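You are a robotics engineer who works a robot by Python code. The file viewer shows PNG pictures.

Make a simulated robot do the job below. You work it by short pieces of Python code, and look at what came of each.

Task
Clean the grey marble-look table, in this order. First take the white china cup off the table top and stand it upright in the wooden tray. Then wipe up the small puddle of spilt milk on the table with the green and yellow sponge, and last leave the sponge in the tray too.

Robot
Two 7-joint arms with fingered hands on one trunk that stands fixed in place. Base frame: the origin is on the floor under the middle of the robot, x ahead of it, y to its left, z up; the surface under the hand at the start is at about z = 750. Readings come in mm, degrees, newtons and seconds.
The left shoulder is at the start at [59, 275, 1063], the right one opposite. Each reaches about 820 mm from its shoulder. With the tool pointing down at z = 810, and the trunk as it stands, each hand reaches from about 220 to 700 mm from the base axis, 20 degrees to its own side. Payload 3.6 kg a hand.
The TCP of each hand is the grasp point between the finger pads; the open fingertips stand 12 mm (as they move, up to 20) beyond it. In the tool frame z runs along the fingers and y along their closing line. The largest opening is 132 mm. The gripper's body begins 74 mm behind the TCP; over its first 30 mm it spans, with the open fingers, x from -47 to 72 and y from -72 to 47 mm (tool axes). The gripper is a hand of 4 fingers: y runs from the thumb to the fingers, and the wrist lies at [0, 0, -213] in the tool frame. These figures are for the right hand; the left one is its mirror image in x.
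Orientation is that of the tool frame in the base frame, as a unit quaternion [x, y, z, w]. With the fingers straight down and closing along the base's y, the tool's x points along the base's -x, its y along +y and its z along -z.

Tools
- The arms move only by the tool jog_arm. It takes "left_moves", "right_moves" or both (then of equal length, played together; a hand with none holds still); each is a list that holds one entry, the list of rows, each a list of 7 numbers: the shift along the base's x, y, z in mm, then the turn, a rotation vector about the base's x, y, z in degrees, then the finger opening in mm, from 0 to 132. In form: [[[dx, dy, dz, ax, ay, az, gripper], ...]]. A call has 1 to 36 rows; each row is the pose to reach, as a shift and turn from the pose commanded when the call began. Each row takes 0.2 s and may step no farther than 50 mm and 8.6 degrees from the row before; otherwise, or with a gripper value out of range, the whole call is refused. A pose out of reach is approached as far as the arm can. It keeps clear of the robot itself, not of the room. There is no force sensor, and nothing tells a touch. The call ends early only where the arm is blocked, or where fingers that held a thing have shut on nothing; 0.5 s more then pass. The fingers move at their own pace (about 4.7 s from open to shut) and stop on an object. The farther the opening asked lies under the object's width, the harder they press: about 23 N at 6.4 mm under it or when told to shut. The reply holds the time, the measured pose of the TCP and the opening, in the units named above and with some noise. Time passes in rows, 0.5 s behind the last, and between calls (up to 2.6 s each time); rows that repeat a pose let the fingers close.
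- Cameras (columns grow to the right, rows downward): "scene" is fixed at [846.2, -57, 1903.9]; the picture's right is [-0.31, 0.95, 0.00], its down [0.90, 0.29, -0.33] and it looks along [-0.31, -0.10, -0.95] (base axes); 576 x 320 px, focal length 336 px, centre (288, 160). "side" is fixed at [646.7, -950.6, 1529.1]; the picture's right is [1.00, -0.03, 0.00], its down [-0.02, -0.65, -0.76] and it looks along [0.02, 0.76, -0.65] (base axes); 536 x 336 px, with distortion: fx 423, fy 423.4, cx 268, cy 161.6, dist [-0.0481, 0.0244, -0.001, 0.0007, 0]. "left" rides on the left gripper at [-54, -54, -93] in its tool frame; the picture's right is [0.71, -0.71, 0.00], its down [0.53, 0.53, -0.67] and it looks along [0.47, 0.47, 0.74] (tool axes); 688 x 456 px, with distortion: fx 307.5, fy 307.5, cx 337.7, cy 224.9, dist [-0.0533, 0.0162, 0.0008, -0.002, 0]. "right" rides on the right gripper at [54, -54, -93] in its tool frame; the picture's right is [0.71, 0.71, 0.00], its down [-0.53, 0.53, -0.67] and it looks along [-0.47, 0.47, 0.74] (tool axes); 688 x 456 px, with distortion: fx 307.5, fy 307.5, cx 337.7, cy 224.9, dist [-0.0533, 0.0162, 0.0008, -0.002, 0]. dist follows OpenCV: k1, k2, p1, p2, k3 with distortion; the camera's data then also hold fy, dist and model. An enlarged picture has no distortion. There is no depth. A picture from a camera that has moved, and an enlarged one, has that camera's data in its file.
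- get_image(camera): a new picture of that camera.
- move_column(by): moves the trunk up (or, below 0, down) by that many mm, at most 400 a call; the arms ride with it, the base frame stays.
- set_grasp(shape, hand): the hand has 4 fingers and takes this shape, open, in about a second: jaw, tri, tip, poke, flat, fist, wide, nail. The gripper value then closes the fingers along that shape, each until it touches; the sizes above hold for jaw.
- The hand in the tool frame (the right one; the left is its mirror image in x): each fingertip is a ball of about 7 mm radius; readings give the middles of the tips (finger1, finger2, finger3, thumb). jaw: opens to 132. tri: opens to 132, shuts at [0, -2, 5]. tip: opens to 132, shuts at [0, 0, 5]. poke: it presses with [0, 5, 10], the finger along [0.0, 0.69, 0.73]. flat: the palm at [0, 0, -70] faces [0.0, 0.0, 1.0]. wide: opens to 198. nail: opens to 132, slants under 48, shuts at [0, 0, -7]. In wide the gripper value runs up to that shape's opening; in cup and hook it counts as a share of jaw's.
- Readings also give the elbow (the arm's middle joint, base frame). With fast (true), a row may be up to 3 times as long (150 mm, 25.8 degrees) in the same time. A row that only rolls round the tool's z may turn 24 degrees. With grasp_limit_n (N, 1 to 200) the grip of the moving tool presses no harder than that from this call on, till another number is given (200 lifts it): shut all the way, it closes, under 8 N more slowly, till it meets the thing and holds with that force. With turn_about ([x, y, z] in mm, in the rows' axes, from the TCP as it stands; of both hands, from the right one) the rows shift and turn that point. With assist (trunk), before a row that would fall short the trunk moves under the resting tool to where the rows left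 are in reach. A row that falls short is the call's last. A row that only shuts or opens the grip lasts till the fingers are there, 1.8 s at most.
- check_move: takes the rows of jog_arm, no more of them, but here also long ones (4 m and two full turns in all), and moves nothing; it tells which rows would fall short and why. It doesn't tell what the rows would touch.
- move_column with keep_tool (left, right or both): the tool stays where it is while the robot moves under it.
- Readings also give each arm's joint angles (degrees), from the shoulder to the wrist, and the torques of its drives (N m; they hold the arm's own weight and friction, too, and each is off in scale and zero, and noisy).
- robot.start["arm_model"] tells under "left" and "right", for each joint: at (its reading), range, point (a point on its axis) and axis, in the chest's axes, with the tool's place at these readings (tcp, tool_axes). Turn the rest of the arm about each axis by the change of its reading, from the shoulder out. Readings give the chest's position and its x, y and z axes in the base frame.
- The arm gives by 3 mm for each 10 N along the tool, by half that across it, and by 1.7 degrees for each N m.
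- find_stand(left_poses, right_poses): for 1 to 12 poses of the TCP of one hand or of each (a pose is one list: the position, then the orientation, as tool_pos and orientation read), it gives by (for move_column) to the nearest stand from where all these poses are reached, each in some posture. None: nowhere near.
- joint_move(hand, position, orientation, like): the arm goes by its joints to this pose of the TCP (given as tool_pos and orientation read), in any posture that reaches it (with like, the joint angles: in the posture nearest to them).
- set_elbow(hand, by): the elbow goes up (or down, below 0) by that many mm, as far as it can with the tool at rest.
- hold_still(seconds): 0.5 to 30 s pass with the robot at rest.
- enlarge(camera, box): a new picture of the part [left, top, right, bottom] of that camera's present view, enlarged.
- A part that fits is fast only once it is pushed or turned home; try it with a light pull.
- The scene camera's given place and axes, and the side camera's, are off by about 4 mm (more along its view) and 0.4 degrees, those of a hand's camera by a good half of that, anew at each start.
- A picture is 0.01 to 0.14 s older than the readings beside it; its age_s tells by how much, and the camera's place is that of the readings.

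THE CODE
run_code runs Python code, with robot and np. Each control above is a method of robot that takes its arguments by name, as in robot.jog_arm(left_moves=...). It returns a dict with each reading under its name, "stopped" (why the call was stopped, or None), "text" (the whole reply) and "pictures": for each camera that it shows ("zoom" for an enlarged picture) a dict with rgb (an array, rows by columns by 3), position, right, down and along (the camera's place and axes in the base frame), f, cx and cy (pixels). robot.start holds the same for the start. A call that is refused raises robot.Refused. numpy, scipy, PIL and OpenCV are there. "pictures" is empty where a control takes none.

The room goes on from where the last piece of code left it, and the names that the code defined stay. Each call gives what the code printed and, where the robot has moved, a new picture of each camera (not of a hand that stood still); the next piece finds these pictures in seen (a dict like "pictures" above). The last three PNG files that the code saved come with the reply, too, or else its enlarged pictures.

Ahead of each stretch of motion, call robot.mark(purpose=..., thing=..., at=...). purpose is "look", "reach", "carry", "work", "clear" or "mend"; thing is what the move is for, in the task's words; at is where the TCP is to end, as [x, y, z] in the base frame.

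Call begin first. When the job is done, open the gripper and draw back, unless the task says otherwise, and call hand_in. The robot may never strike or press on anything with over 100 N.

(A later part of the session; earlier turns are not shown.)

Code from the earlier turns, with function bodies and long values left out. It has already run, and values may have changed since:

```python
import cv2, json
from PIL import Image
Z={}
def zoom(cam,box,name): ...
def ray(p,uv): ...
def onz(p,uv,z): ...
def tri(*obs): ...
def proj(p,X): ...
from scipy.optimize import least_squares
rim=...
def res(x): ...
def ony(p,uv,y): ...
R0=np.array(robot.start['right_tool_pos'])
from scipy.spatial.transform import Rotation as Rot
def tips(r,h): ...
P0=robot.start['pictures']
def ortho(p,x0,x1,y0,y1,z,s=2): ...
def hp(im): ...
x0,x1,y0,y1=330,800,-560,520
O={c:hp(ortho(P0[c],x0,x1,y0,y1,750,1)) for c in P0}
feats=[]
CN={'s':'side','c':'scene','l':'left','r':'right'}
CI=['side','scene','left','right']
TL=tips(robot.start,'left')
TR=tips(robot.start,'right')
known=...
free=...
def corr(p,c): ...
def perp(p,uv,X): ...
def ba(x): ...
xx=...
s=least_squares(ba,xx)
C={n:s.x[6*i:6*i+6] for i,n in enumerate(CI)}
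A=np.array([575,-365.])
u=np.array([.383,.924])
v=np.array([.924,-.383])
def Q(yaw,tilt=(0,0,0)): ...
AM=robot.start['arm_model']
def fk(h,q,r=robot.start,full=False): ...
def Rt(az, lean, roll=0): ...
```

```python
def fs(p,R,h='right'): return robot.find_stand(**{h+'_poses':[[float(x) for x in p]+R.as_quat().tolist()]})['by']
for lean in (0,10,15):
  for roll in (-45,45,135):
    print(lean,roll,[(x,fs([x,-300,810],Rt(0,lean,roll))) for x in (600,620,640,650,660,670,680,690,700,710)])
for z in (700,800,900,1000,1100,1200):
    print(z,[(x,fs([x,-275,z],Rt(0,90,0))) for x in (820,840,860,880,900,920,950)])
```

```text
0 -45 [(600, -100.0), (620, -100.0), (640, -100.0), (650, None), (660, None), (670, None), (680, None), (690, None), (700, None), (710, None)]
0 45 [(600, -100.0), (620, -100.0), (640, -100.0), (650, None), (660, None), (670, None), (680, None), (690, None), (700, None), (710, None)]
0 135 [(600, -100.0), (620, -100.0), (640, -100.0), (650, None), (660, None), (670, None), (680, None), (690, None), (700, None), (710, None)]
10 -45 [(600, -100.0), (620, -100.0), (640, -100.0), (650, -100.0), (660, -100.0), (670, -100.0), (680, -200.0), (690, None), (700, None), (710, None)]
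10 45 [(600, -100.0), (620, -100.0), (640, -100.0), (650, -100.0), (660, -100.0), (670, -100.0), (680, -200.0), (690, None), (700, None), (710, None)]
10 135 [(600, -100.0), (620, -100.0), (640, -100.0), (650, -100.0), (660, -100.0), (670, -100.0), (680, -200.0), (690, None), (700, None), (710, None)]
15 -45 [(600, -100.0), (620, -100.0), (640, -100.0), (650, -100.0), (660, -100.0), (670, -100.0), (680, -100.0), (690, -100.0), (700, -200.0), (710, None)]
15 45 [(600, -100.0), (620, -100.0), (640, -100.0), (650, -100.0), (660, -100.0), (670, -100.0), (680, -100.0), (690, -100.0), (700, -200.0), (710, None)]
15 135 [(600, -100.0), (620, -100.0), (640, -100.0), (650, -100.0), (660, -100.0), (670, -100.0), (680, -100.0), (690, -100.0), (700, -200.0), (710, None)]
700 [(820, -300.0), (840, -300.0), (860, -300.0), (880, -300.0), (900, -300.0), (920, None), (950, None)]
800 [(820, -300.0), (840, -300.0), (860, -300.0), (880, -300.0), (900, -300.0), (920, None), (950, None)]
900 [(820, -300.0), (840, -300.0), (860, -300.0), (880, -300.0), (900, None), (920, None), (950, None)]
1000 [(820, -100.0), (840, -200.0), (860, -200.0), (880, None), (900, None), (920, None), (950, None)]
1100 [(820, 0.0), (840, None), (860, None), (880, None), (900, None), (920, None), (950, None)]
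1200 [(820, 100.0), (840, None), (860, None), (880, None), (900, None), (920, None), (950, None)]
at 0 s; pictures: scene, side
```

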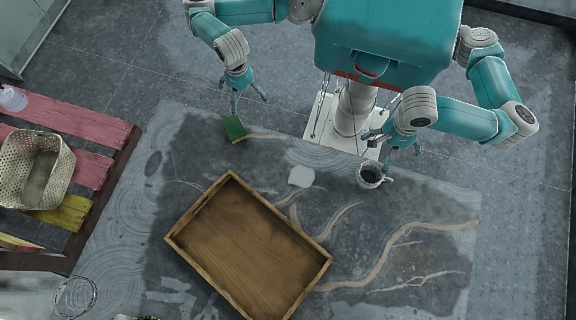

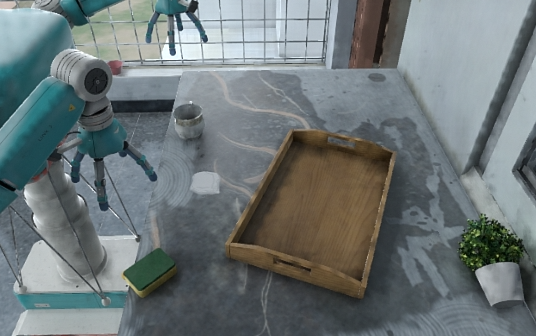

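```python
RS=Rot.from_quat([0,1,0,0])
def row(p,R,g,p0=R0,Rr=RS): return [float(x) for x in list(np.array(p)-p0)+list(np.degrees((R*Rr.inv()).as_rotvec()))+[g]]
for lean in (0,10,20):
  for x in (620,640,660,680,700,720):
    r=robot.check_move(right_moves=[[row([500,-300,870],Rt(0,lean,0),132),row([x,-300,870],Rt(0,lean,0),132),row([x,-300,810],Rt(0,lean,0),132)]])
    print(lean,x,r['text'])
zoom('side',[215,215,305,285],'s_tc')
zoom('scene',[195,160,275,220],'c_tc')
zoom('right',[150,150,300,270],'r_tc')
```

```text
0 620 every row is in reach
right fingertips at the last pose, as now bent (base frame): [[547.0, -300.0, 806.0], [619.0, -228.0, 806.0], [691.0, -300.0, 806.0], [619.0, -373.0, 806.0]]
0 640 every row is in reach
right fingertips at the last pose, as now bent (base frame): [[567.0, -300.0, 806.0], [639.0, -228.0, 806.0], [711.0, -300.0, 806.0], [639.0, -373.0, 806.0]]
0 660 every row is in reach
right fingertips at the last pose, as now bent (base frame): [[587.0, -300.0, 806.0], [659.0, -228.0, 806.0], [731.0, -300.0, 806.0], [659.0, -373.0, 806.0]]
0 680 right hand would fall short: row 2, 3 (row 2: the arm is stretched; short by 18.0 mm and 0.0 degrees; the last pose is in reach with the trunk moved by -100.0 mm; with assist the robot looks for a place from which the rows are in reach)
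right fingertips at the last pose, as now bent (base frame): [[607.0, -300.0, 806.0], [679.0, -228.0, 806.0], [751.0, -300.0, 806.0], [679.0, -373.0, 806.0]]
0 700 right hand would fall short: row 2, 3 (row 2: the arm is stretched; short by 38.0 mm and 0.0 degrees; no clear posture reaches the last pose from here; it does with the tool turned by [0.0, -30.0, 0.0] degrees about the base axes; with assist the robot looks for a place from which the rows are in reach)
right fingertips at the last pose, as now bent (base frame): [[627.0, -300.0, 806.0], [699.0, -228.0, 806.0], [771.0, -300.0, 806.0], [699.0, -373.0, 806.0]]
0 720 right hand would fall short: row 2, 3 (row 2: the arm is stretched; short by 59.0 mm and 0.0 degrees; no clear posture reaches the last pose from here; it does with the tool turned by [0.0, -30.0, 0.0] degrees about the base axes; with assist the robot looks for a place from which the rows are in reach)
right fingertips at the last pose, as now bent (base frame): [[647.0, -300.0, 806.0], [719.0, -228.0, 806.0], [791.0, -300.0, 806.0], [719.0, -373.0, 806.0]]
10 620 every row is in reach
right fingertips at the last pose, as now bent (base frame): [[549.0, -300.0, 794.0], [620.0, -228.0, 806.0], [691.0, -300.0, 819.0], [620.0, -373.0, 806.0]]
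10 640 every row is in reach
right fingertips at the last pose, as now bent (base frame): [[569.0, -300.0, 794.0], [640.0, -228.0, 806.0], [711.0, -300.0, 819.0], [640.0, -373.0, 806.0]]
10 660 every row is in reach
right fingertips at the last pose, as now bent (base frame): [[589.0, -300.0, 794.0], [660.0, -228.0, 806.0], [731.0, -300.0, 819.0], [660.0, -373.0, 806.0]]
10 680 every row is in reach
right fingertips at the last pose, as now bent (base frame): [[609.0, -300.0, 794.0], [680.0, -228.0, 806.0], [751.0, -300.0, 819.0], [680.0, -373.0, 806.0]]
10 700 every row is in reach
right fingertips at the last pose, as now bent (base frame): [[629.0, -300.0, 794.0], [700.0, -228.0, 806.0], [771.0, -300.0, 819.0], [700.0, -373.0, 806.0]]
10 720 right hand would fall short: row 2, 3 (row 2: the arm is stretched; short by 21.0 mm and 0.0 degrees; the last pose is in reach with the trunk moved by -150.0 mm; with assist the robot looks for a place from which the rows are in reach)
right fingertips at the last pose, as now bent (base frame): [[649.0, -300.0, 794.0], [720.0, -228.0, 806.0], [791.0, -300.0, 819.0], [720.0, -373.0, 806.0]]
20 620 every row is in reach
right fingertips at the last pose, as now bent (base frame): [[553.0, -300.0, 782.0], [621.0, -228.0, 806.0], [688.0, -300.0, 831.0], [621.0, -373.0, 807.0]]
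20 640 every row is in reach
right fingertips at the last pose, as now bent (base frame): [[573.0, -300.0, 782.0], [641.0, -228.0, 806.0], [708.0, -300.0, 831.0], [641.0, -373.0, 807.0]]
20 660 every row is in reach
right fingertips at the last pose, as now bent (base frame): [[593.0, -300.0, 782.0], [661.0, -228.0, 806.0], [728.0, -300.0, 831.0], [661.0, -373.0, 807.0]]
20 680 every row is in reach
right fingertips at the last pose, as now bent (base frame): [[613.0, -300.0, 782.0], [681.0, -228.0, 806.0], [748.0, -300.0, 831.0], [681.0, -373.0, 807.0]]
20 700 every row is in reach
right fingertips at the last pose, as now bent (base frame): [[633.0, -300.0, 782.0], [701.0, -228.0, 806.0], [768.0, -300.0, 831.0], [701.0, -373.0, 807.0]]
20 720 every row is in reach
right fingertips at the last pose, as now bent (base frame): [[653.0, -300.0, 782.0], [721.0, -228.0, 806.0], [788.0, -300.0, 831.0], [721.0, -373.0, 807.0]]
s_tc (332, 536, 3) {'position': array([ 646.7, -950.6, 1529.1]), 'right': array([ 1.  , -0.03,  0.  ]), 'down': array([-0.02, -0.65, -0.76]), 'along': array([ 0.02,  0.76, -0.65]), 'f': 1988.4, 'cx': 305.9, 'cy': -251.0, 'age_s': 0.093}
c_tc (320, 576, 3) {'position': array([ 846.2,  -57. , 1903.9]), 'right': array([-0.31,  0.95,  0.  ]), 'down': array([ 0.9 ,  0.29, -0.33]), 'along': array([-0.31, -0.1 , -0.95]), 'f': 1793.2, 'cx': 570.7, 'cy': 0.0, 'age_s': 0.067}
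r_tc (452, 688, 3) {'position': array([ 324.8, -415. , 1092. ]), 'right': array([-0.71,  0.71,  0.  ]), 'down': array([0.53, 0.53, 0.67]), 'along': array([ 0.47,  0.47, -0.74]), 'f': 1138.4, 'cx': 767.1, 'cy': 282.8, 'age_s': 0.075}
at 0 s; pictures: scene, side, s_tc.png, c_tc.png, r_tc.png
```

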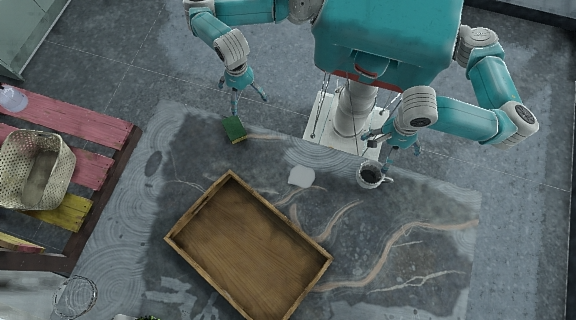

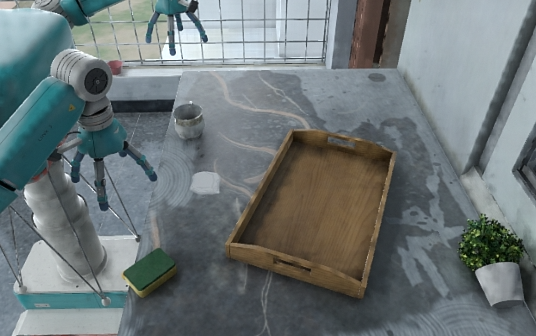

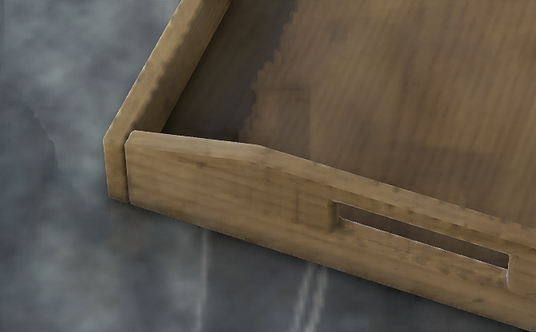

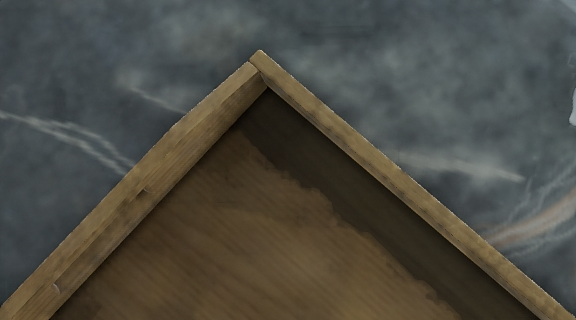

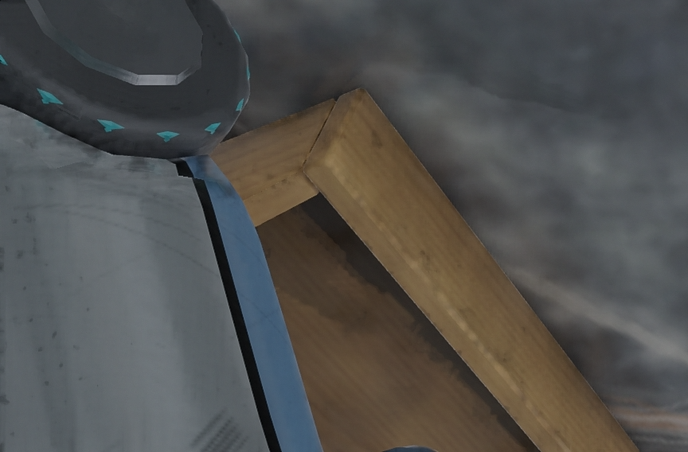

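```python
def cz(n): return corr(Z[n],C[CN[n[0]]])
print('corner bottom',tri((cz('s_tc'),(109,198)),(cz('r_tc'),(362,88))))
print('corner top outer',tri((cz('s_tc'),(104,139)),(cz('r_tc'),(320,160)),(cz('c_tc'),(260,50))))
print('corner top inner',tri((cz('s_tc'),(125,141)),(cz('r_tc'),(303,165)),(cz('c_tc'),(249,60))))
def onplane(p,uv,pt,n):
    o,d=ray(p,uv);n=np.array(n);return o+d*((np.array(pt)-o)@n)/(d@n)
def ab(X): return np.array([(X[:2]-A)@u,(X[:2]-A)@v,X[2]])
for q in [(109,198),(128,203),(250,243),(480,328)]: print('bottom edge',ab(onz(cz('s_tc'),q,751.5)))
for q in [(130,135),(258,150),(400,195),(530,238)]: print('end wall top',ab(onplane(cz('s_tc'),q,[*A,750],[*u,0])))
for q in [(362,88),(500,266),(635,448)]: print('long bottom',ab(onz(cz('r_tc'),q,751.5)))
for q in [(320,195),(420,320),(537,450)]: print('long top inner r',[ab(onz(cz('r_tc'),q,z)) for z in (790,795)])
for q in [(268,86),(400,200),(538,320)]: print('long top inner c',[ab(onz(cz('c_tc'),q,z)) for z in (790,795)])
for q in [(268,86),(170,185),(45,318)]: print('end floor c',[ab(onz(cz('c_tc'),q,z)) for z in (755,760,765)])
for q in [(160,131),(232,0)]: print('long floor s',[ab(onz(cz('s_tc'),q,z)) for z in (755,760,765)])
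for q in [(163,345),(333,309)]: print('far end floor r',[ab(onz(cz('r_t3'),q,z)) for z in (755,760,765)])
for q in [(240,44),(403,79)]: print('far end floor s',[ab(onz(cz('s_tr'),q,z)) for z in (755,760,765)])
for q in [(445,203),(358,318)]: print('far end floor c',[ab(onz(cz('c_tr'),q,z)) for z in (755,760,765)])
ims=[]
for n in ('s_cup','c_cup','l_cup'):
    im=Z[n]['rgb'].copy()
    for r_,z,col in [(44.2,828.4,(255,0,0)),(40.5,809,(0,255,0)),(46,783,(0,0,255)),(36,752,(255,255,0))]:
        t=np.linspace(0,2*np.pi,60)
        for q in proj(cz(n),np.stack([447+r_*np.cos(t),100.5+r_*np.sin(t),z+0*t],1)): cv2.circle(im,(int(round(q[0])),int(round(q[1]))),1,col,-1)
    Image.fromarray(im).save(n+'_o.png')
```

```text
corner bottom (array([ 575.9, -366.2,  750.8]), [1.1, 1.1])
corner top outer (array([ 575.9, -366.3,  794.6]), [0.7, 1.4, 1.6])
corner top inner (array([ 584.3, -369.2,  794.1]), [1.3, 1.0, 0.5])
bottom edge [ -2.53   1.51 751.5 ]
bottom edge [ -1.97  11.15 751.5 ]
bottom edge [ -2.48  73.62 751.5 ]
bottom edge [ -8.15 186.93 751.5 ]
end wall top [  0.    14.16 801.24]
end wall top [  0.    77.43 818.91]
end wall top [  0.   143.91 817.86]
end wall top [ -0.   202.67 815.7 ]
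long bottom [  0.11   1.37 751.5 ]
long bottom [ 89.21   0.39 751.5 ]
long bottom [209.11   1.65 751.5 ]
long top inner r [array([ 12.84,  15.13, 790.  ]), array([ 10.23,  11.39, 795.  ])]
long top inner r [array([ 74.12,  17.3 , 790.  ]), array([ 70.49,  13.52, 795.  ])]
long top inner r [array([154.72,  15.18, 790.  ]), array([149.74,  11.44, 795.  ])]
long top inner c [array([ 19.59,  14.01, 790.  ]), array([ 21.23,  14.53, 795.  ])]
long top inner c [array([135.28,  14.32, 790.  ]), array([136.41,  14.84, 795.  ])]
long top inner c [array([251.34,  15.01, 790.  ]), array([251.94,  15.53, 795.  ])]
end floor c [array([  8.08,  10.34, 755.  ]), array([  9.72,  10.86, 760.  ]), array([ 11.37,  11.39, 765.  ])]
end floor c [array([  5.72, 100.96, 755.  ]), array([  7.38, 101.09, 760.  ]), array([  9.03, 101.22, 765.  ])]
end floor c [array([  5.94, 214.9 , 755.  ]), array([  7.6 , 214.54, 760.  ]), array([  9.25, 214.17, 765.  ])]
long floor s [array([ 40.26,   9.25, 755.  ]), array([ 36.66,  11.07, 760.  ]), array([ 33.06,  12.89, 765.  ])]
long floor s [array([132.33,   9.62, 755.  ]), array([128.14,  11.44, 760.  ]), array([123.94,  13.25, 765.  ])]
far end floor r [array([461.76, 234.36, 755.  ]), array([452.72, 227.74, 760.  ]), array([443.68, 221.12, 765.  ])]
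far end floor r [array([459.22,  43.46, 755.  ]), array([450.22,  39.69, 760.  ]), array([441.22,  35.92, 765.  ])]
far end floor s [array([451.33,  13.76, 755.  ]), array([445.07,  15.55, 760.  ]), array([438.81,  17.34, 765.  ])]
far end floor s [array([457.56, 297.65, 755.  ]), array([451.26, 297.6 , 760.  ]), array([444.96, 297.55, 765.  ])]
far end floor c [array([445.54,  20.25, 755.  ]), array([445.28,  20.73, 760.  ]), array([445.02,  21.21, 765.  ])]
far end floor c [array([448.98, 242.29, 755.  ]), array([448.71, 241.8 , 760.  ]), array([448.43, 241.32, 765.  ])]
at 0 s; pictures: s_cup_o.png, c_cup_o.png, l_cup_o.png
```

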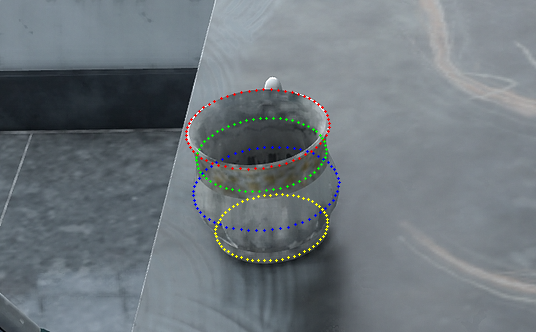

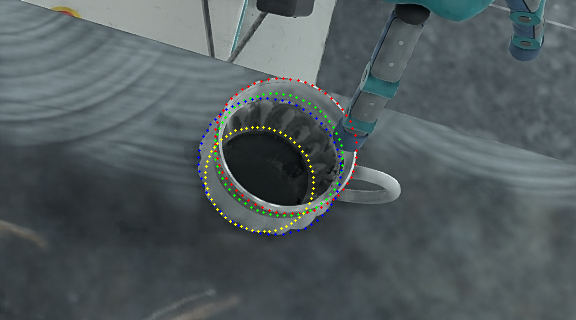

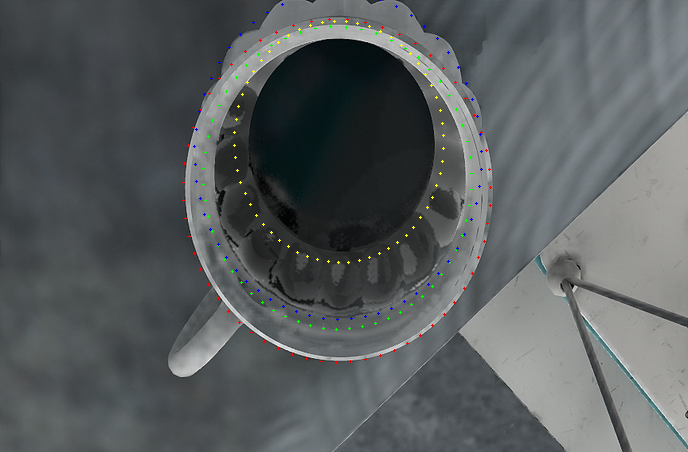

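```python
robot.mark(purpose='reach',thing='white china cup',at=[447,100,802])
r=robot.move_column(by=-100);print(r['text']);last=r
```

```text
t: 1.8
left_tool_pos: [444.8, 95.6, 962.1]
left_orientation: [0.0, 1.0, 0.001, -0.002]
left_grip_width: 132.0
left_shape: jaw
left_fingertips: [[-72.8, -0.4, 5.4], [0.4, 73.7, 5.3], [72.4, 0.0, 5.5], [-0.4, -73.0, 4.6]]
left_joint angles: [109.3, 41.8, -52.5, 91.1, -72.9, 114.3, -10.5]
left_joint torques: [14.58, 6.05, 3.96, -1.28, -0.05, -0.16, -0.06]
left_elbow: [368.3, 342.4, 1052.7]
right_tool_pos: [378.2, -362.7, 897.6]
right_orientation: [0.0, 1.0, -0.001, -0.001]
right_grip_width: 131.7
right_shape: jaw
right_fingertips: [[71.9, -0.5, 5.2], [-0.1, 71.6, 5.7], [-72.1, 0.4, 4.9], [-0.5, -72.4, 5.1]]
right_joint angles: [66.0, 84.7, -20.8, 118.9, 110.0, -115.4, -34.1]
right_joint torques: [8.01, 6.32, 4.66, -0.48, -0.11, 0.07, -0.04]
right_elbow: [209.8, -557.8, 979.2]
trunk travel left (down, up): [-218.0, 458.0]
chest position: [36.1, -0.3, 940.0]
chest axes: [[0.9853, -0.0002, -0.1706], [0.0002, 1.0, 0.0], [0.1706, -0.0001, 0.9853]]
at 2 s; pictures: scene, right, left, side
```

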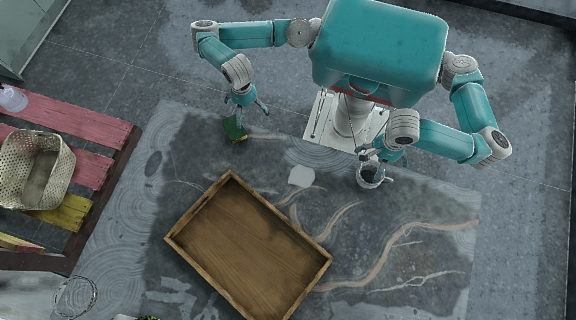

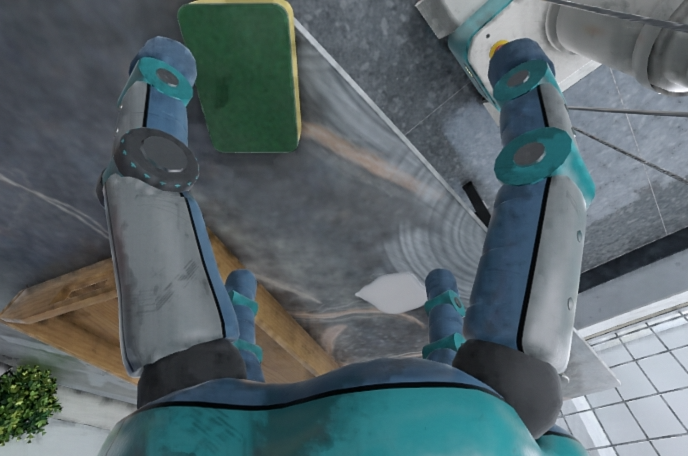

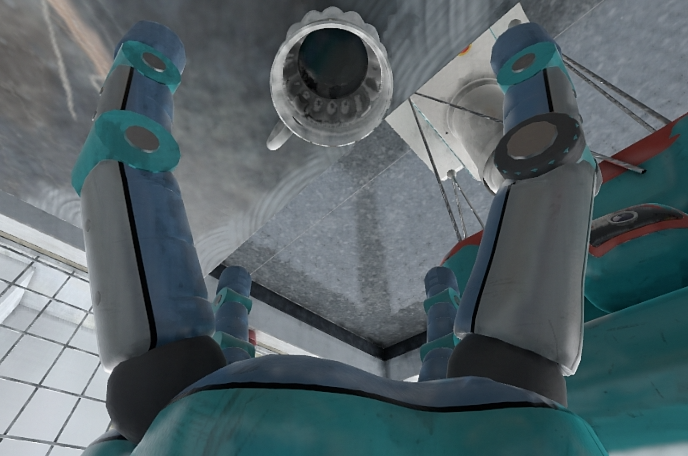

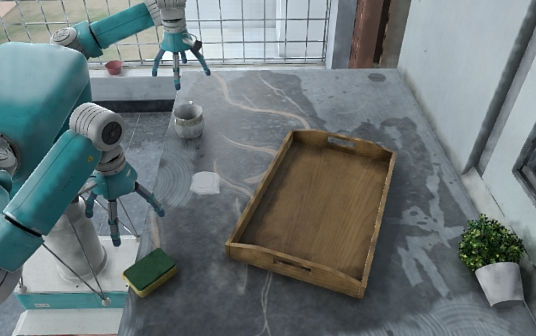

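```python
P1=dict(seen)
zoom('right',[150,0,330,170],'r_sp2');zoom('left',[245,0,415,165],'l_cup2')
def green_rect(p,z):
    hsv=cv2.cvtColor(p['rgb'],cv2.COLOR_RGB2HSV)
    m=((hsv[...,0]>42)&(hsv[...,0]<80)&(hsv[...,1]>60)).astype(np.uint8)
    m=cv2.morphologyEx(m,cv2.MORPH_OPEN,np.ones((3,3)))
    c=max(cv2.findContours(m,cv2.RETR_EXTERNAL,cv2.CHAIN_APPROX_NONE)[0],key=cv2.contourArea)[:,0]
    return cv2.minAreaRect(np.array([onz(p,q,z)[:2] for q in c],np.float32))
for z in (776,780,784):
    print(z,[np.hstack(green_rect(p,z)).round(1).tolist() for p in (cz('r_sp2'),cz('s_sp'),cz('c_sp'))])
im=Z['l_cup2']['rgb'].copy();t=np.linspace(0,2*np.pi,60)
for r_,z,col in [(44.2,828.4,(255,0,0)),(46,783,(0,0,255))]:
    for q in proj(cz('l_cup2'),np.stack([447+r_*np.cos(t),100.5+r_*np.sin(t),z+0*t],1)): cv2.circle(im,(int(round(q[0])),int(round(q[1]))),1,col,-1)
Image.fromarray(im).save('l_cup2.png')
from scipy.interpolate import PchipInterpolator
from scipy.spatial.transform import Slerp
cmd={'left':[np.array([444.7,95.8,962.2]),RS,132.],'right':[np.array([378.8,-362.4,897.4]),RS,132.]}
def RY(yaw,lean=0,az=0):
    ax=np.array([np.sin(np.radians(az)),-np.cos(np.radians(az)),0])
    return Rot.from_rotvec(ax*np.radians(lean))*Rot.from_euler('z',yaw,degrees=True)*RS
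def path(h,wps,start=None):
    # wps: (row number, pos, R, grip)
    p0,R0_,g0=start or cmd[h]
    ts=[0]+[w[0] for w in wps]
    V=np.array([[0]*6+[g0]]+[row(w[1],w[2],w[3],p0,R0_) for w in wps])
    f=PchipInterpolator([-1]+ts+[ts[-1]+1],np.vstack([V[0],V,V[-1]]))
    rows=f(np.arange(0,ts[-1]+1));rows[:,6]=rows[:,6].clip(0,132)
    RR=Rot.from_rotvec(np.radians(rows[:,3:6]))
    print(h,'max step',np.linalg.norm(np.diff(rows[:,:3],axis=0),axis=1).max().round(1),np.degrees((RR[1:]*RR[:-1].inv()).magnitude()).max().round(1))
    return rows[1:].round(2).tolist()
def show(r,h='right'):
    print('stopped',r['stopped'],'t',r['t'])
    for k in ('tool_pos','orientation','grip_width','fingertips','joint angles','joint torques','elbow'):print(k,r[h+'_'+k])
    print('chest',r['chest position'],'err',np.array(r[h+'_tool_pos'])-cmd[h][0],np.degrees((Rot.from_quat(r[h+'_orientation'])*cmd[h][1].inv()).as_rotvec()))
def go(right=None,left=None,check=False,**kw):
    global last
    a={}
    if right:a['right_moves']=[path('right',right)]
    if left:a['left_moves']=[path('left',left)]
    if check:
        print(robot.check_move(**a)['text']);return
    r=robot.jog_arm(**a,**kw);last=r
    for h,w in(('right',right),('left',left)):
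        if w:cmd[h]=[np.array(w[-1][1],float),w[-1][2],w[-1][3]]
    show(r);return r
Rc=RY(45)
wr=[(16,[447,100.5,885],Rc,132)];wl=[(12,[430,430,950],RY(0),132),(16,[430,430,950],RY(0),132)]
go(wr,wl,check=True)
p0=cmd['right'][0]
for a,b in [(74,74),(78,78),(82,82)]:
    p=A+u*a+v*b
    print(p,robot.check_move(right_moves=[[row([550,-200,870],RY(0),132,p0),row([*p,870],RY(-62),132,p0),row([*p,812],RY(-62),132,p0)]])['text'])
for a,b,l in [(195,76,8),(195,76,11),(195,76,14)]:
    p=A+u*a+v*b
    print(p,robot.check_move(right_moves=[[row([550,-200,850],RY(22),132,p0),row([*p,840],RY(22,l,10),132,p0),row([*p,795],RY(22,l,10),132,p0)]])['text'])
print(robot.check_move(right_moves=[[row([414,-415,850],RY(44),132,p0),row([414,-415,775],RY(44),132,p0)]])['text'])
```

```text
r_sp2 (452, 688, 3) {'position': array([ 325.2, -415.5,  990.8]), 'right': array([-0.71,  0.71,  0.  ]), 'down': array([0.53, 0.53, 0.67]), 'along': array([ 0.47,  0.47, -0.75]), 'f': 780.1, 'cx': 599.4, 'cy': 591.7, 'age_s': 0.08}
l_cup2 (452, 688, 3) {'position': array([ 499.5,   42. , 1057.9]), 'right': array([-0.71, -0.71,  0.  ]), 'down': array([-0.52,  0.53,  0.67]), 'along': array([-0.47,  0.47, -0.74]), 'f': 809.0, 'cx': 363.6, 'cy': 610.1, 'age_s': 0.077}
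776 [[418.0, -414.4, 95.2, 65.1, 44.4], [416.7, -412.4, 94.8, 68.4, 44.5], [415.9, -414.3, 96.8, 64.5, 44.5]]
780 [[416.3, -414.5, 93.4, 63.9, 44.4], [417.9, -415.2, 94.3, 68.0, 44.5], [417.4, -413.1, 96.4, 64.3, 44.5]]
784 [[414.6, -414.5, 91.6, 62.6, 44.4], [419.1, -418.1, 93.8, 67.6, 44.5], [418.9, -411.8, 96.1, 64.1, 44.5]]
right max step 43.7 4.2
left max step 41.5 0.0
every row is in reach
left fingertips at the last pose, as now bent (base frame): [[502.0, 430.0, 947.0], [429.0, 503.0, 947.0], [356.0, 430.0, 947.0], [429.0, 357.0, 947.0]]
right fingertips at the last pose, as now bent (base frame): [[396.0, 50.0, 881.0], [396.0, 151.0, 881.0], [497.0, 151.0, 881.0], [498.0, 49.0, 881.0]]
[ 671.72 -324.97] right hand would fall short: row 2 (row 2: the arm is stretched; short by 6.0 mm and 2.0 degrees; another posture of the arm reaches the last pose; with assist the robot looks for a place from which the rows are in reach)
right fingertips at the last pose, as now bent (base frame): [[637.0, -261.0, 808.0], [735.0, -291.0, 808.0], [705.0, -389.0, 808.0], [607.0, -359.0, 808.0]]
[ 676.95 -322.8 ] right hand would fall short: row 2, 3 (row 2: the arm is stretched; short by 12.0 mm and 4.0 degrees; another posture of the arm reaches the last pose; with assist the robot looks for a place from which the rows are in reach)
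right fingertips at the last pose, as now bent (base frame): [[643.0, -259.0, 808.0], [740.0, -289.0, 808.0], [710.0, -386.0, 808.0], [612.0, -357.0, 808.0]]
[ 682.17 -320.64] right hand would fall short: row 2, 3 (row 2: the arm is stretched; short by 19.0 mm and 6.0 degrees; the last pose is in reach with the trunk moved by -50.0 mm; with assist the robot looks for a place from which the rows are in reach)
right fingertips at the last pose, as now bent (base frame): [[648.0, -257.0, 808.0], [745.0, -287.0, 808.0], [716.0, -384.0, 808.0], [617.0, -355.0, 808.0]]
[ 719.91 -213.93] right hand would fall short: row 2, 3 (row 2: the arm is stretched; short by 23.0 mm and 1.0 degrees; no clear posture reaches the last pose from here; it does with the tool turned by [11.0, -28.0, 1.0] degrees about the base axes; with assist the robot looks for a place from which the rows are in reach)
right fingertips at the last pose, as now bent (base frame): [[654.0, -241.0, 781.0], [693.0, -147.0, 789.0], [786.0, -187.0, 801.0], [747.0, -281.0, 793.0]]
[ 719.91 -213.93] right hand would fall short: row 2 (row 2: the arm is stretched; short by 9.0 mm and 1.0 degrees; the last pose is in reach with the trunk moved by -50.0 mm; with assist the robot looks for a place from which the rows are in reach)
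right fingertips at the last pose, as now bent (base frame): [[655.0, -241.0, 778.0], [694.0, -147.0, 788.0], [786.0, -187.0, 805.0], [748.0, -281.0, 794.0]]
[ 719.91 -213.93] every row is in reach
right fingertips at the last pose, as now bent (base frame): [[656.0, -240.0, 774.0], [694.0, -147.0, 787.0], [785.0, -187.0, 808.0], [748.0, -281.0, 795.0]]
every row is in reach
right fingertips at the last pose, as now bent (base frame): [[362.0, -465.0, 771.0], [364.0, -363.0, 771.0], [465.0, -365.0, 771.0], [464.0, -467.0, 771.0]]
at 2 s; pictures: scene, side, r_sp2.png, l_cup2.png
```

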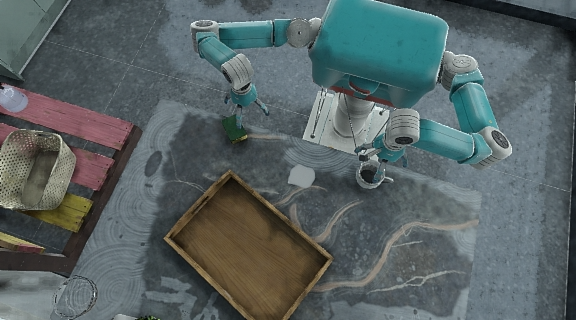

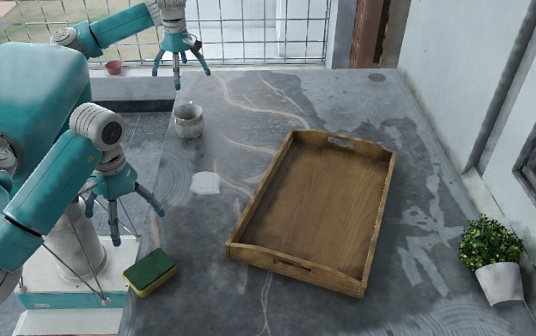

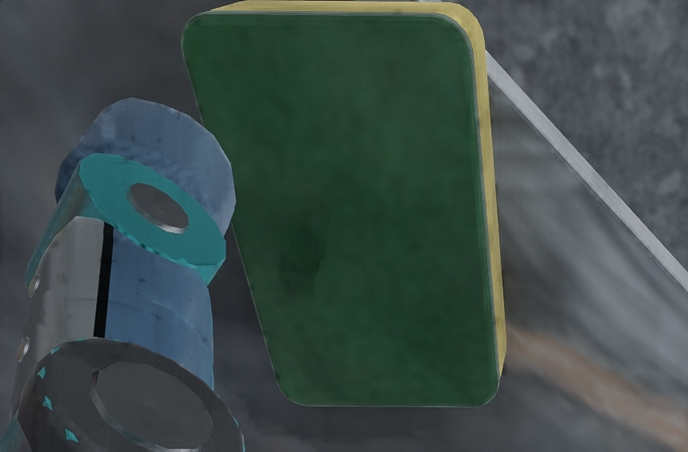

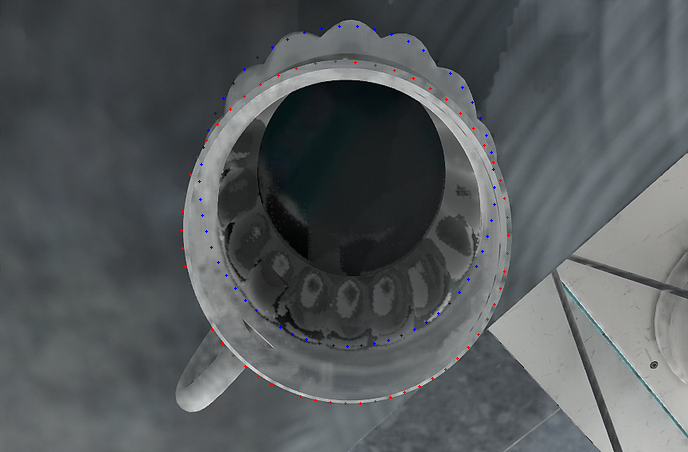

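```python
Rc=RY(45,5,102)
def rz(a):return Rot.from_euler('z',a,degrees=True)
pc=A+u*76+v*76;print(pc)
rows=[row([447,100,885],Rc,132,p0),row([447,100,802],Rc,132,p0),row([447,100,860],Rc,132,p0),row([560,-130,870],rz(-55)*Rc,132,p0),row([*pc,868],rz(-107)*Rc,132,p0),row([*pc,812],rz(-107)*Rc,132,p0),row([*pc,880],rz(-107)*Rc,132,p0)]
print(robot.check_move(right_moves=[rows],left_moves=[[row([430,430,950],RS,132,cmd['left'][0])]*len(rows)])['text'])
```

```text
[ 674.33 -323.88]
every row is in reach
left fingertips at the last pose, as now bent (base frame): [[502.0, 430.0, 947.0], [429.0, 503.0, 947.0], [356.0, 430.0, 947.0], [429.0, 357.0, 947.0]]
right fingertips at the last pose, as now bent (base frame): [[641.0, -260.0, 873.0], [738.0, -290.0, 881.0], [708.0, -387.0, 879.0], [610.0, -358.0, 871.0]]
at 2 s; pictures: scene, side
```

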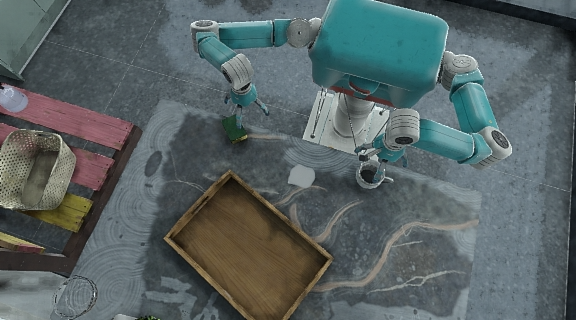

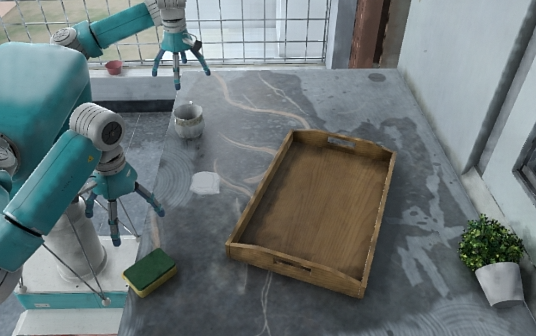

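```python
wr=[(8,[435,-135,890],RY(23,3,102),132),(16,[447,100.5,868],Rc,132)];wl=[(8,[436,310,955],RS,132),(16,[430,430,950],RS,132)]
go(wr,wl,check=True)
robot.mark(purpose='reach',thing='white china cup',at=[447,100,802])
r=go(wr,wl);print(r['left_tool_pos'])
```

```text
right max step 39.3 3.8
left max step 36.1 0.0
every row is in reach
left fingertips at the last pose, as now bent (base frame): [[502.0, 430.0, 947.0], [429.0, 503.0, 947.0], [356.0, 430.0, 947.0], [429.0, 357.0, 947.0]]
right fingertips at the last pose, as now bent (base frame): [[396.0, 50.0, 861.0], [396.0, 152.0, 869.0], [497.0, 152.0, 867.0], [498.0, 50.0, 859.0]]
right max step 39.3 3.8
left max step 36.1 0.0
stopped None t 6.0
tool_pos [445.9, 99.0, 868.1]
orientation [-0.381, 0.923, 0.043, 0.006]
grip_width 131.7
fingertips [[71.9, -0.5, 5.2], [-0.1, 71.6, 5.7], [-72.1, 0.4, 4.9], [-0.5, -72.4, 5.1]]
joint angles [112.1, 13.4, -63.4, 68.9, 98.6, -97.1, -54.1]
joint torques [14.81, 5.88, 5.31, -0.24, 0.03, -0.03, 0.0]
elbow [376.7, -190.4, 1020.1]
chest [36.3, -0.3, 940.0] err [-1.1 -1.5  0.1] [-0.07  0.22 -0.13]
[429.6, 430.4, 952.0]
at 6 s; pictures: scene, right, left, side
```

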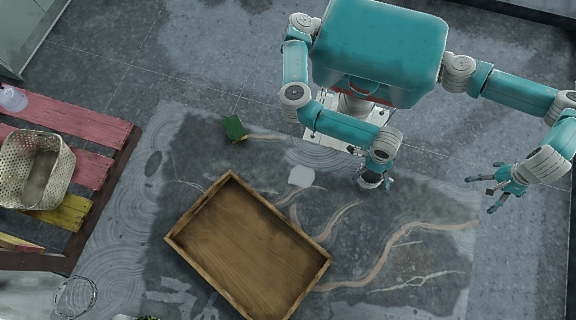

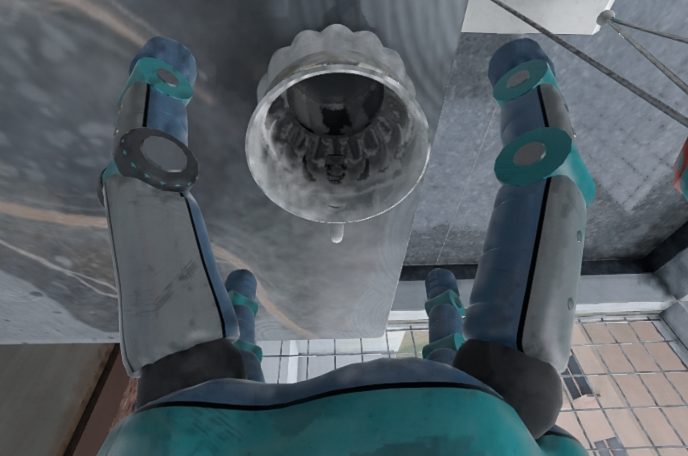

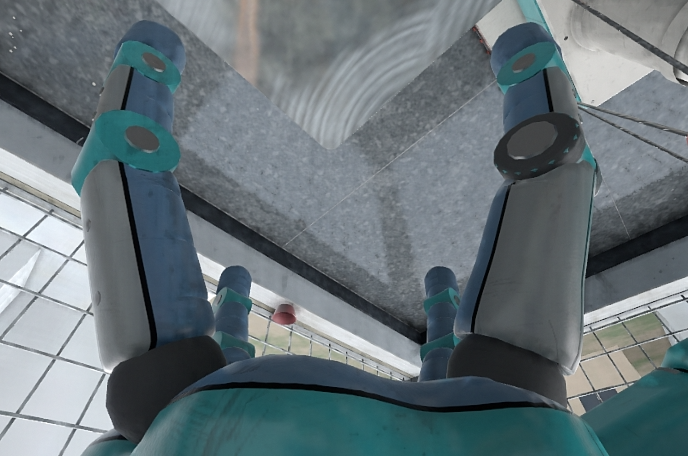

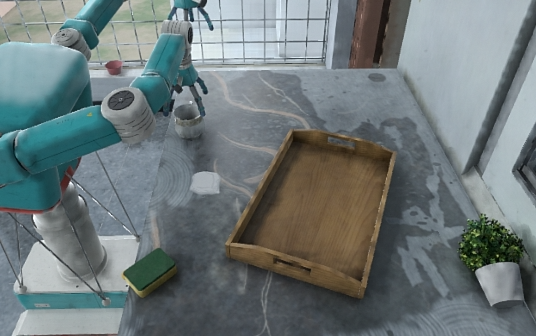

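```python
def hc(p,r=None):
    r=r or last
    D=Rot.from_quat(r['right_orientation'])*RS.inv()
    return corr(p,np.concatenate([D.apply(C['right'][:3]),D.apply(C['right'][3:])]))
p=hc(seen['right'])
pts=[(245,146),(431,146),(338,223),(338,64),(275,200),(402,200)]
s=least_squares(lambda x:[np.linalg.norm(onz(p,q,828.4)[:2]-x[:2])-x[2] for q in pts],[447,100,44]);print(s.x,s.fun)
```

```text
[447.68 101.86  43.74] [ 0.47 -0.12  0.58 -0.03 -0.82 -0.08]
at 6 s; pictures: none, as the robot has not moved
```

```python
robot.mark(purpose='reach',thing='white china cup',at=[448,102,799])
rows=path('right',[(5,[448.5,102,799],Rc,132)])
rows.append(rows[-1][:6]+[78])
r=last=robot.jog_arm(right_moves=[rows],grasp_limit_n=15);cmd['right']=[np.array([448.5,102,799.]),Rc,78.];show(r)
zoom('side',[145,70,235,155],'s_g');
```

```text
right max step 20.4 0.0
stopped None t 9.3
tool_pos [446.7, 100.5, 800.2]
orientation [-0.382, 0.923, 0.043, 0.006]
grip_width 80.6
fingertips [[46.5, -0.4, 4.6], [-0.6, 45.9, 5.4], [-44.7, 0.4, 5.1], [0.1, -47.2, 5.2]]
joint angles [106.3, 12.5, -68.3, 72.1, 94.8, -90.9, -53.1]
joint torques [13.99, 5.37, 5.36, 0.81, 0.07, -0.09, -0.01]
elbow [381.6, -195.3, 985.8]
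chest [36.9, -0.0, 940.5] err [-1.8 -1.5  1.2] [-0.07  0.21 -0.02]
s_g (332, 536, 3) {'position': array([ 646.7, -950.6, 1529.1]), 'right': array([ 1.  , -0.03,  0.  ]), 'down': array([-0.02, -0.65, -0.76]), 'along': array([ 0.02,  0.76, -0.65]), 'f': 1642.2, 'cx': 572.4, 'cy': 357.2, 'age_s': 0.066}
at 9 s; pictures: scene, right, side, s_g.png
```

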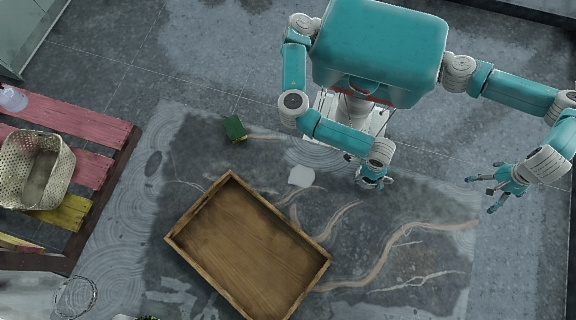

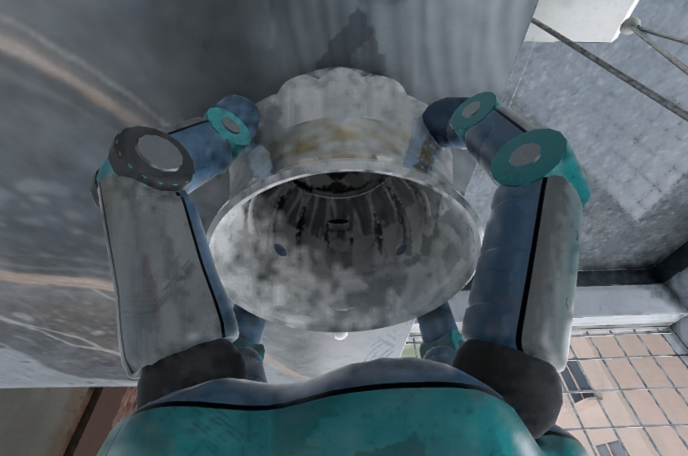

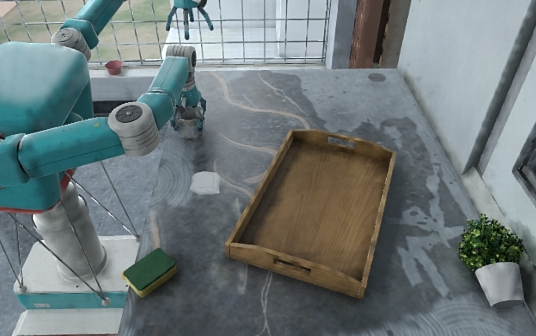

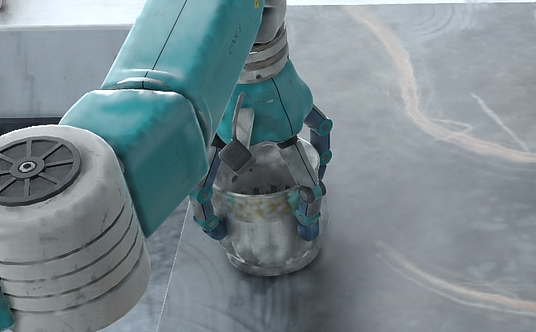

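```python
Pg=dict(seen);rg=last
robot.mark(purpose='carry',thing='white china cup',at=[674,-324,809])
cmd['right'][2]=66.
rows=[[0,0,0,0,0,0,66]]+path('right',[(5,[452,95,866],Rc,66)])
r=last=robot.jog_arm(right_moves=[rows]);cmd['right']=[np.array([452,95,866.]),Rc,66.];show(r)
zoom('side',[145,55,235,145],'s_g');
```

```text
right max step 20.0 0.0
stopped None t 10.9
tool_pos [451.3, 93.8, 868.6]
orientation [-0.382, 0.923, 0.045, 0.006]
grip_width 80.6
fingertips [[46.5, -0.4, 4.6], [-0.6, 45.9, 5.4], [-44.7, 0.4, 5.1], [0.1, -47.2, 5.2]]
joint angles [111.7, 14.1, -63.4, 68.8, 98.5, -97.1, -54.9]
joint torques [15.27, 5.08, 6.06, 0.15, 0.01, 0.04, -0.04]
elbow [377.6, -194.6, 1017.8]
chest [37.0, -0.0, 940.5] err [-0.7 -1.2  2.6] [ 0.14  0.3  -0.02]
s_g (332, 536, 3) {'position': array([ 646.7, -950.6, 1529.1]), 'right': array([ 1.  , -0.03,  0.  ]), 'down': array([-0.02, -0.65, -0.76]), 'along': array([ 0.02,  0.76, -0.65]), 'f': 1549.7, 'cx': 555.4, 'cy': 392.6, 'age_s': 0.085}
at 11 s; pictures: scene, right, side, s_g.png
```

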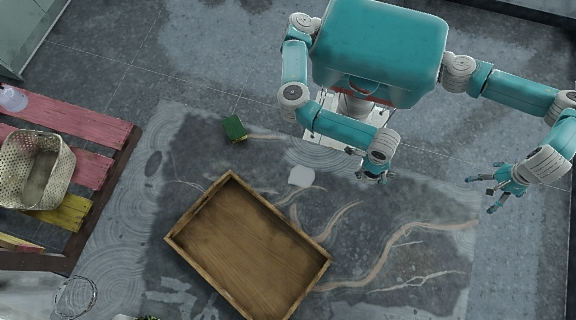

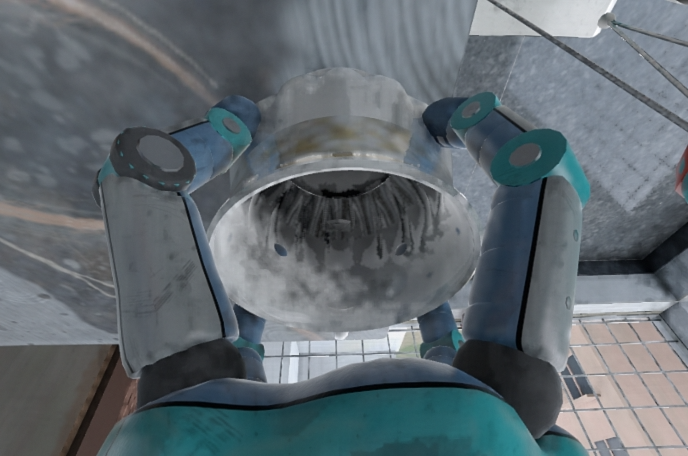

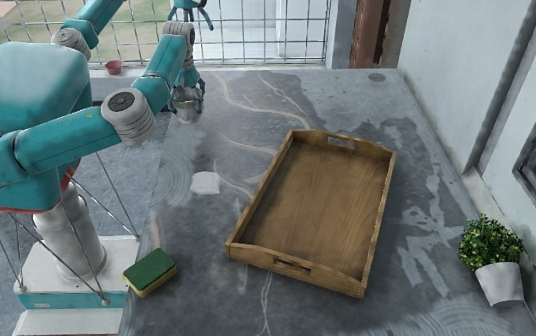

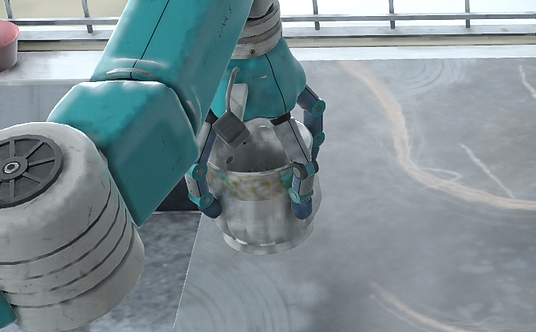

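```python
Rp=rz(-107)*Rc
wr=[(9,[560,-115,870],rz(-53.5)*Rc,66),(18,[*pc,858],Rp,66)]
go(wr,check=True)
robot.mark(purpose='carry',thing='white china cup',at=[674,-324,809])
r=go(wr)
zoom('side',[205,140,345,290],'s_g');zoom('scene',[170,140,290,240],'c_g');
```

```text
right max step 35.0 7.9
every row is in reach
right fingertips at the last pose, as now bent (base frame): [[652.0, -282.0, 852.0], [714.0, -303.0, 857.0], [695.0, -364.0, 856.0], [632.0, -347.0, 850.0]]
right max step 35.0 7.9
stopped None t 15.0
tool_pos [675.2, -323.1, 858.6]
orientation [0.515, 0.856, 0.02, 0.039]
grip_width 80.3
fingertips [[46.5, -0.4, 4.6], [-0.6, 45.9, 5.4], [-44.7, 0.4, 5.1], [0.1, -47.2, 5.2]]
joint angles [103.0, 43.8, -70.6, 35.4, 89.9, -96.3, -14.2]
joint torques [17.94, 5.41, 3.96, 0.91, -0.11, 0.12, 0.04]
elbow [375.5, -362.6, 1014.4]
chest [37.7, -0.3, 942.2] err [0.87 0.78 0.6 ] [ 0.1  -0.03 -0.06]
s_g (332, 536, 3) {'position': array([ 646.7, -950.6, 1529.1]), 'right': array([ 1.  , -0.03,  0.  ]), 'down': array([-0.02, -0.65, -0.76]), 'along': array([ 0.02,  0.76, -0.65]), 'f': 930.9, 'cx': 252.5, 'cy': 47.5, 'age_s': 0.074}
c_g (320, 576, 3) {'position': array([ 846.2,  -57. , 1903.9]), 'right': array([-0.31,  0.95,  0.  ]), 'down': array([ 0.9 ,  0.29, -0.33]), 'along': array([-0.31, -0.1 , -0.95]), 'f': 1075.9, 'cx': 473.6, 'cy': 64.0, 'age_s': 0.081}
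at 15 s; pictures: scene, right, side, s_g.png, c_g.png
```

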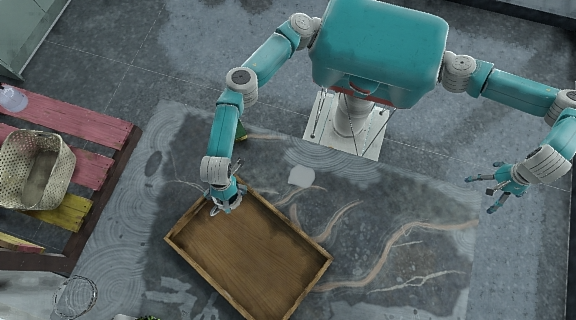

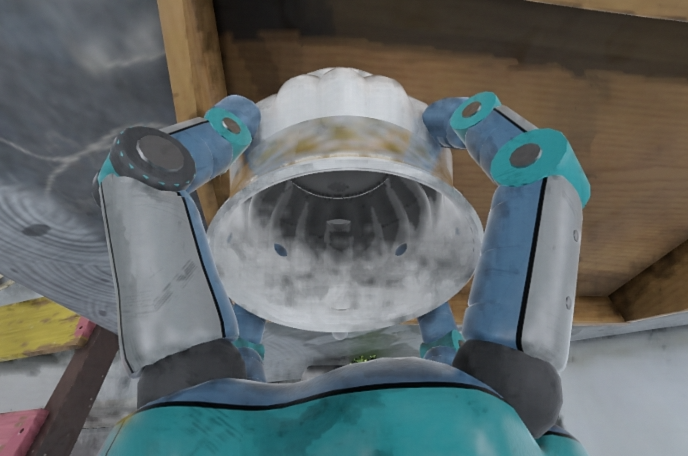

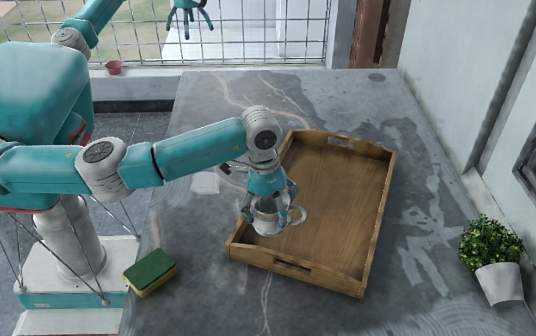

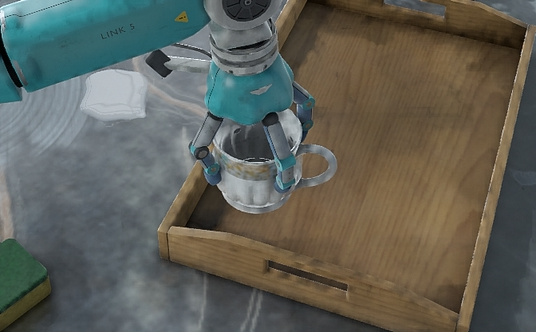

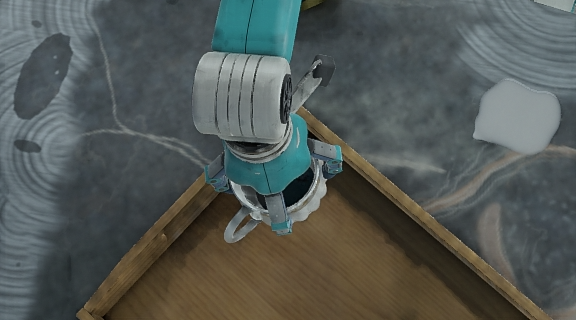

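```python
Ph=dict(seen);rh=last
r=go([(3,[*pc,820],Rp,66),(6,[*pc,808],Rp,66)])
zoom('side',[225,185,325,280],'s_g');
```

```text
right max step 16.9 0.0
stopped None t 16.7
tool_pos [675.1, -324.1, 809.8]
orientation [0.515, 0.856, 0.02, 0.039]
grip_width 80.3
fingertips [[46.5, -0.4, 4.6], [-0.6, 45.9, 5.4], [-44.7, 0.4, 5.1], [0.1, -47.2, 5.2]]
joint angles [97.4, 45.0, -69.7, 41.0, 88.9, -92.0, -11.3]
joint torques [17.62, 4.9, 4.07, 0.08, -0.06, 0.08, 0.0]
elbow [370.7, -377.5, 989.6]
chest [37.6, -0.3, 942.2] err [ 0.77 -0.22  1.8 ] [ 0.1  -0.03 -0.06]
s_g (332, 536, 3) {'position': array([ 646.7, -950.6, 1529.1]), 'right': array([ 1.  , -0.03,  0.  ]), 'down': array([-0.02, -0.65, -0.76]), 'along': array([ 0.02,  0.76, -0.65]), 'f': 1468.3, 'cx': 243.6, 'cy': -81.1, 'age_s': 0.077}
at 17 s; pictures: scene, right, side, s_g.png
```

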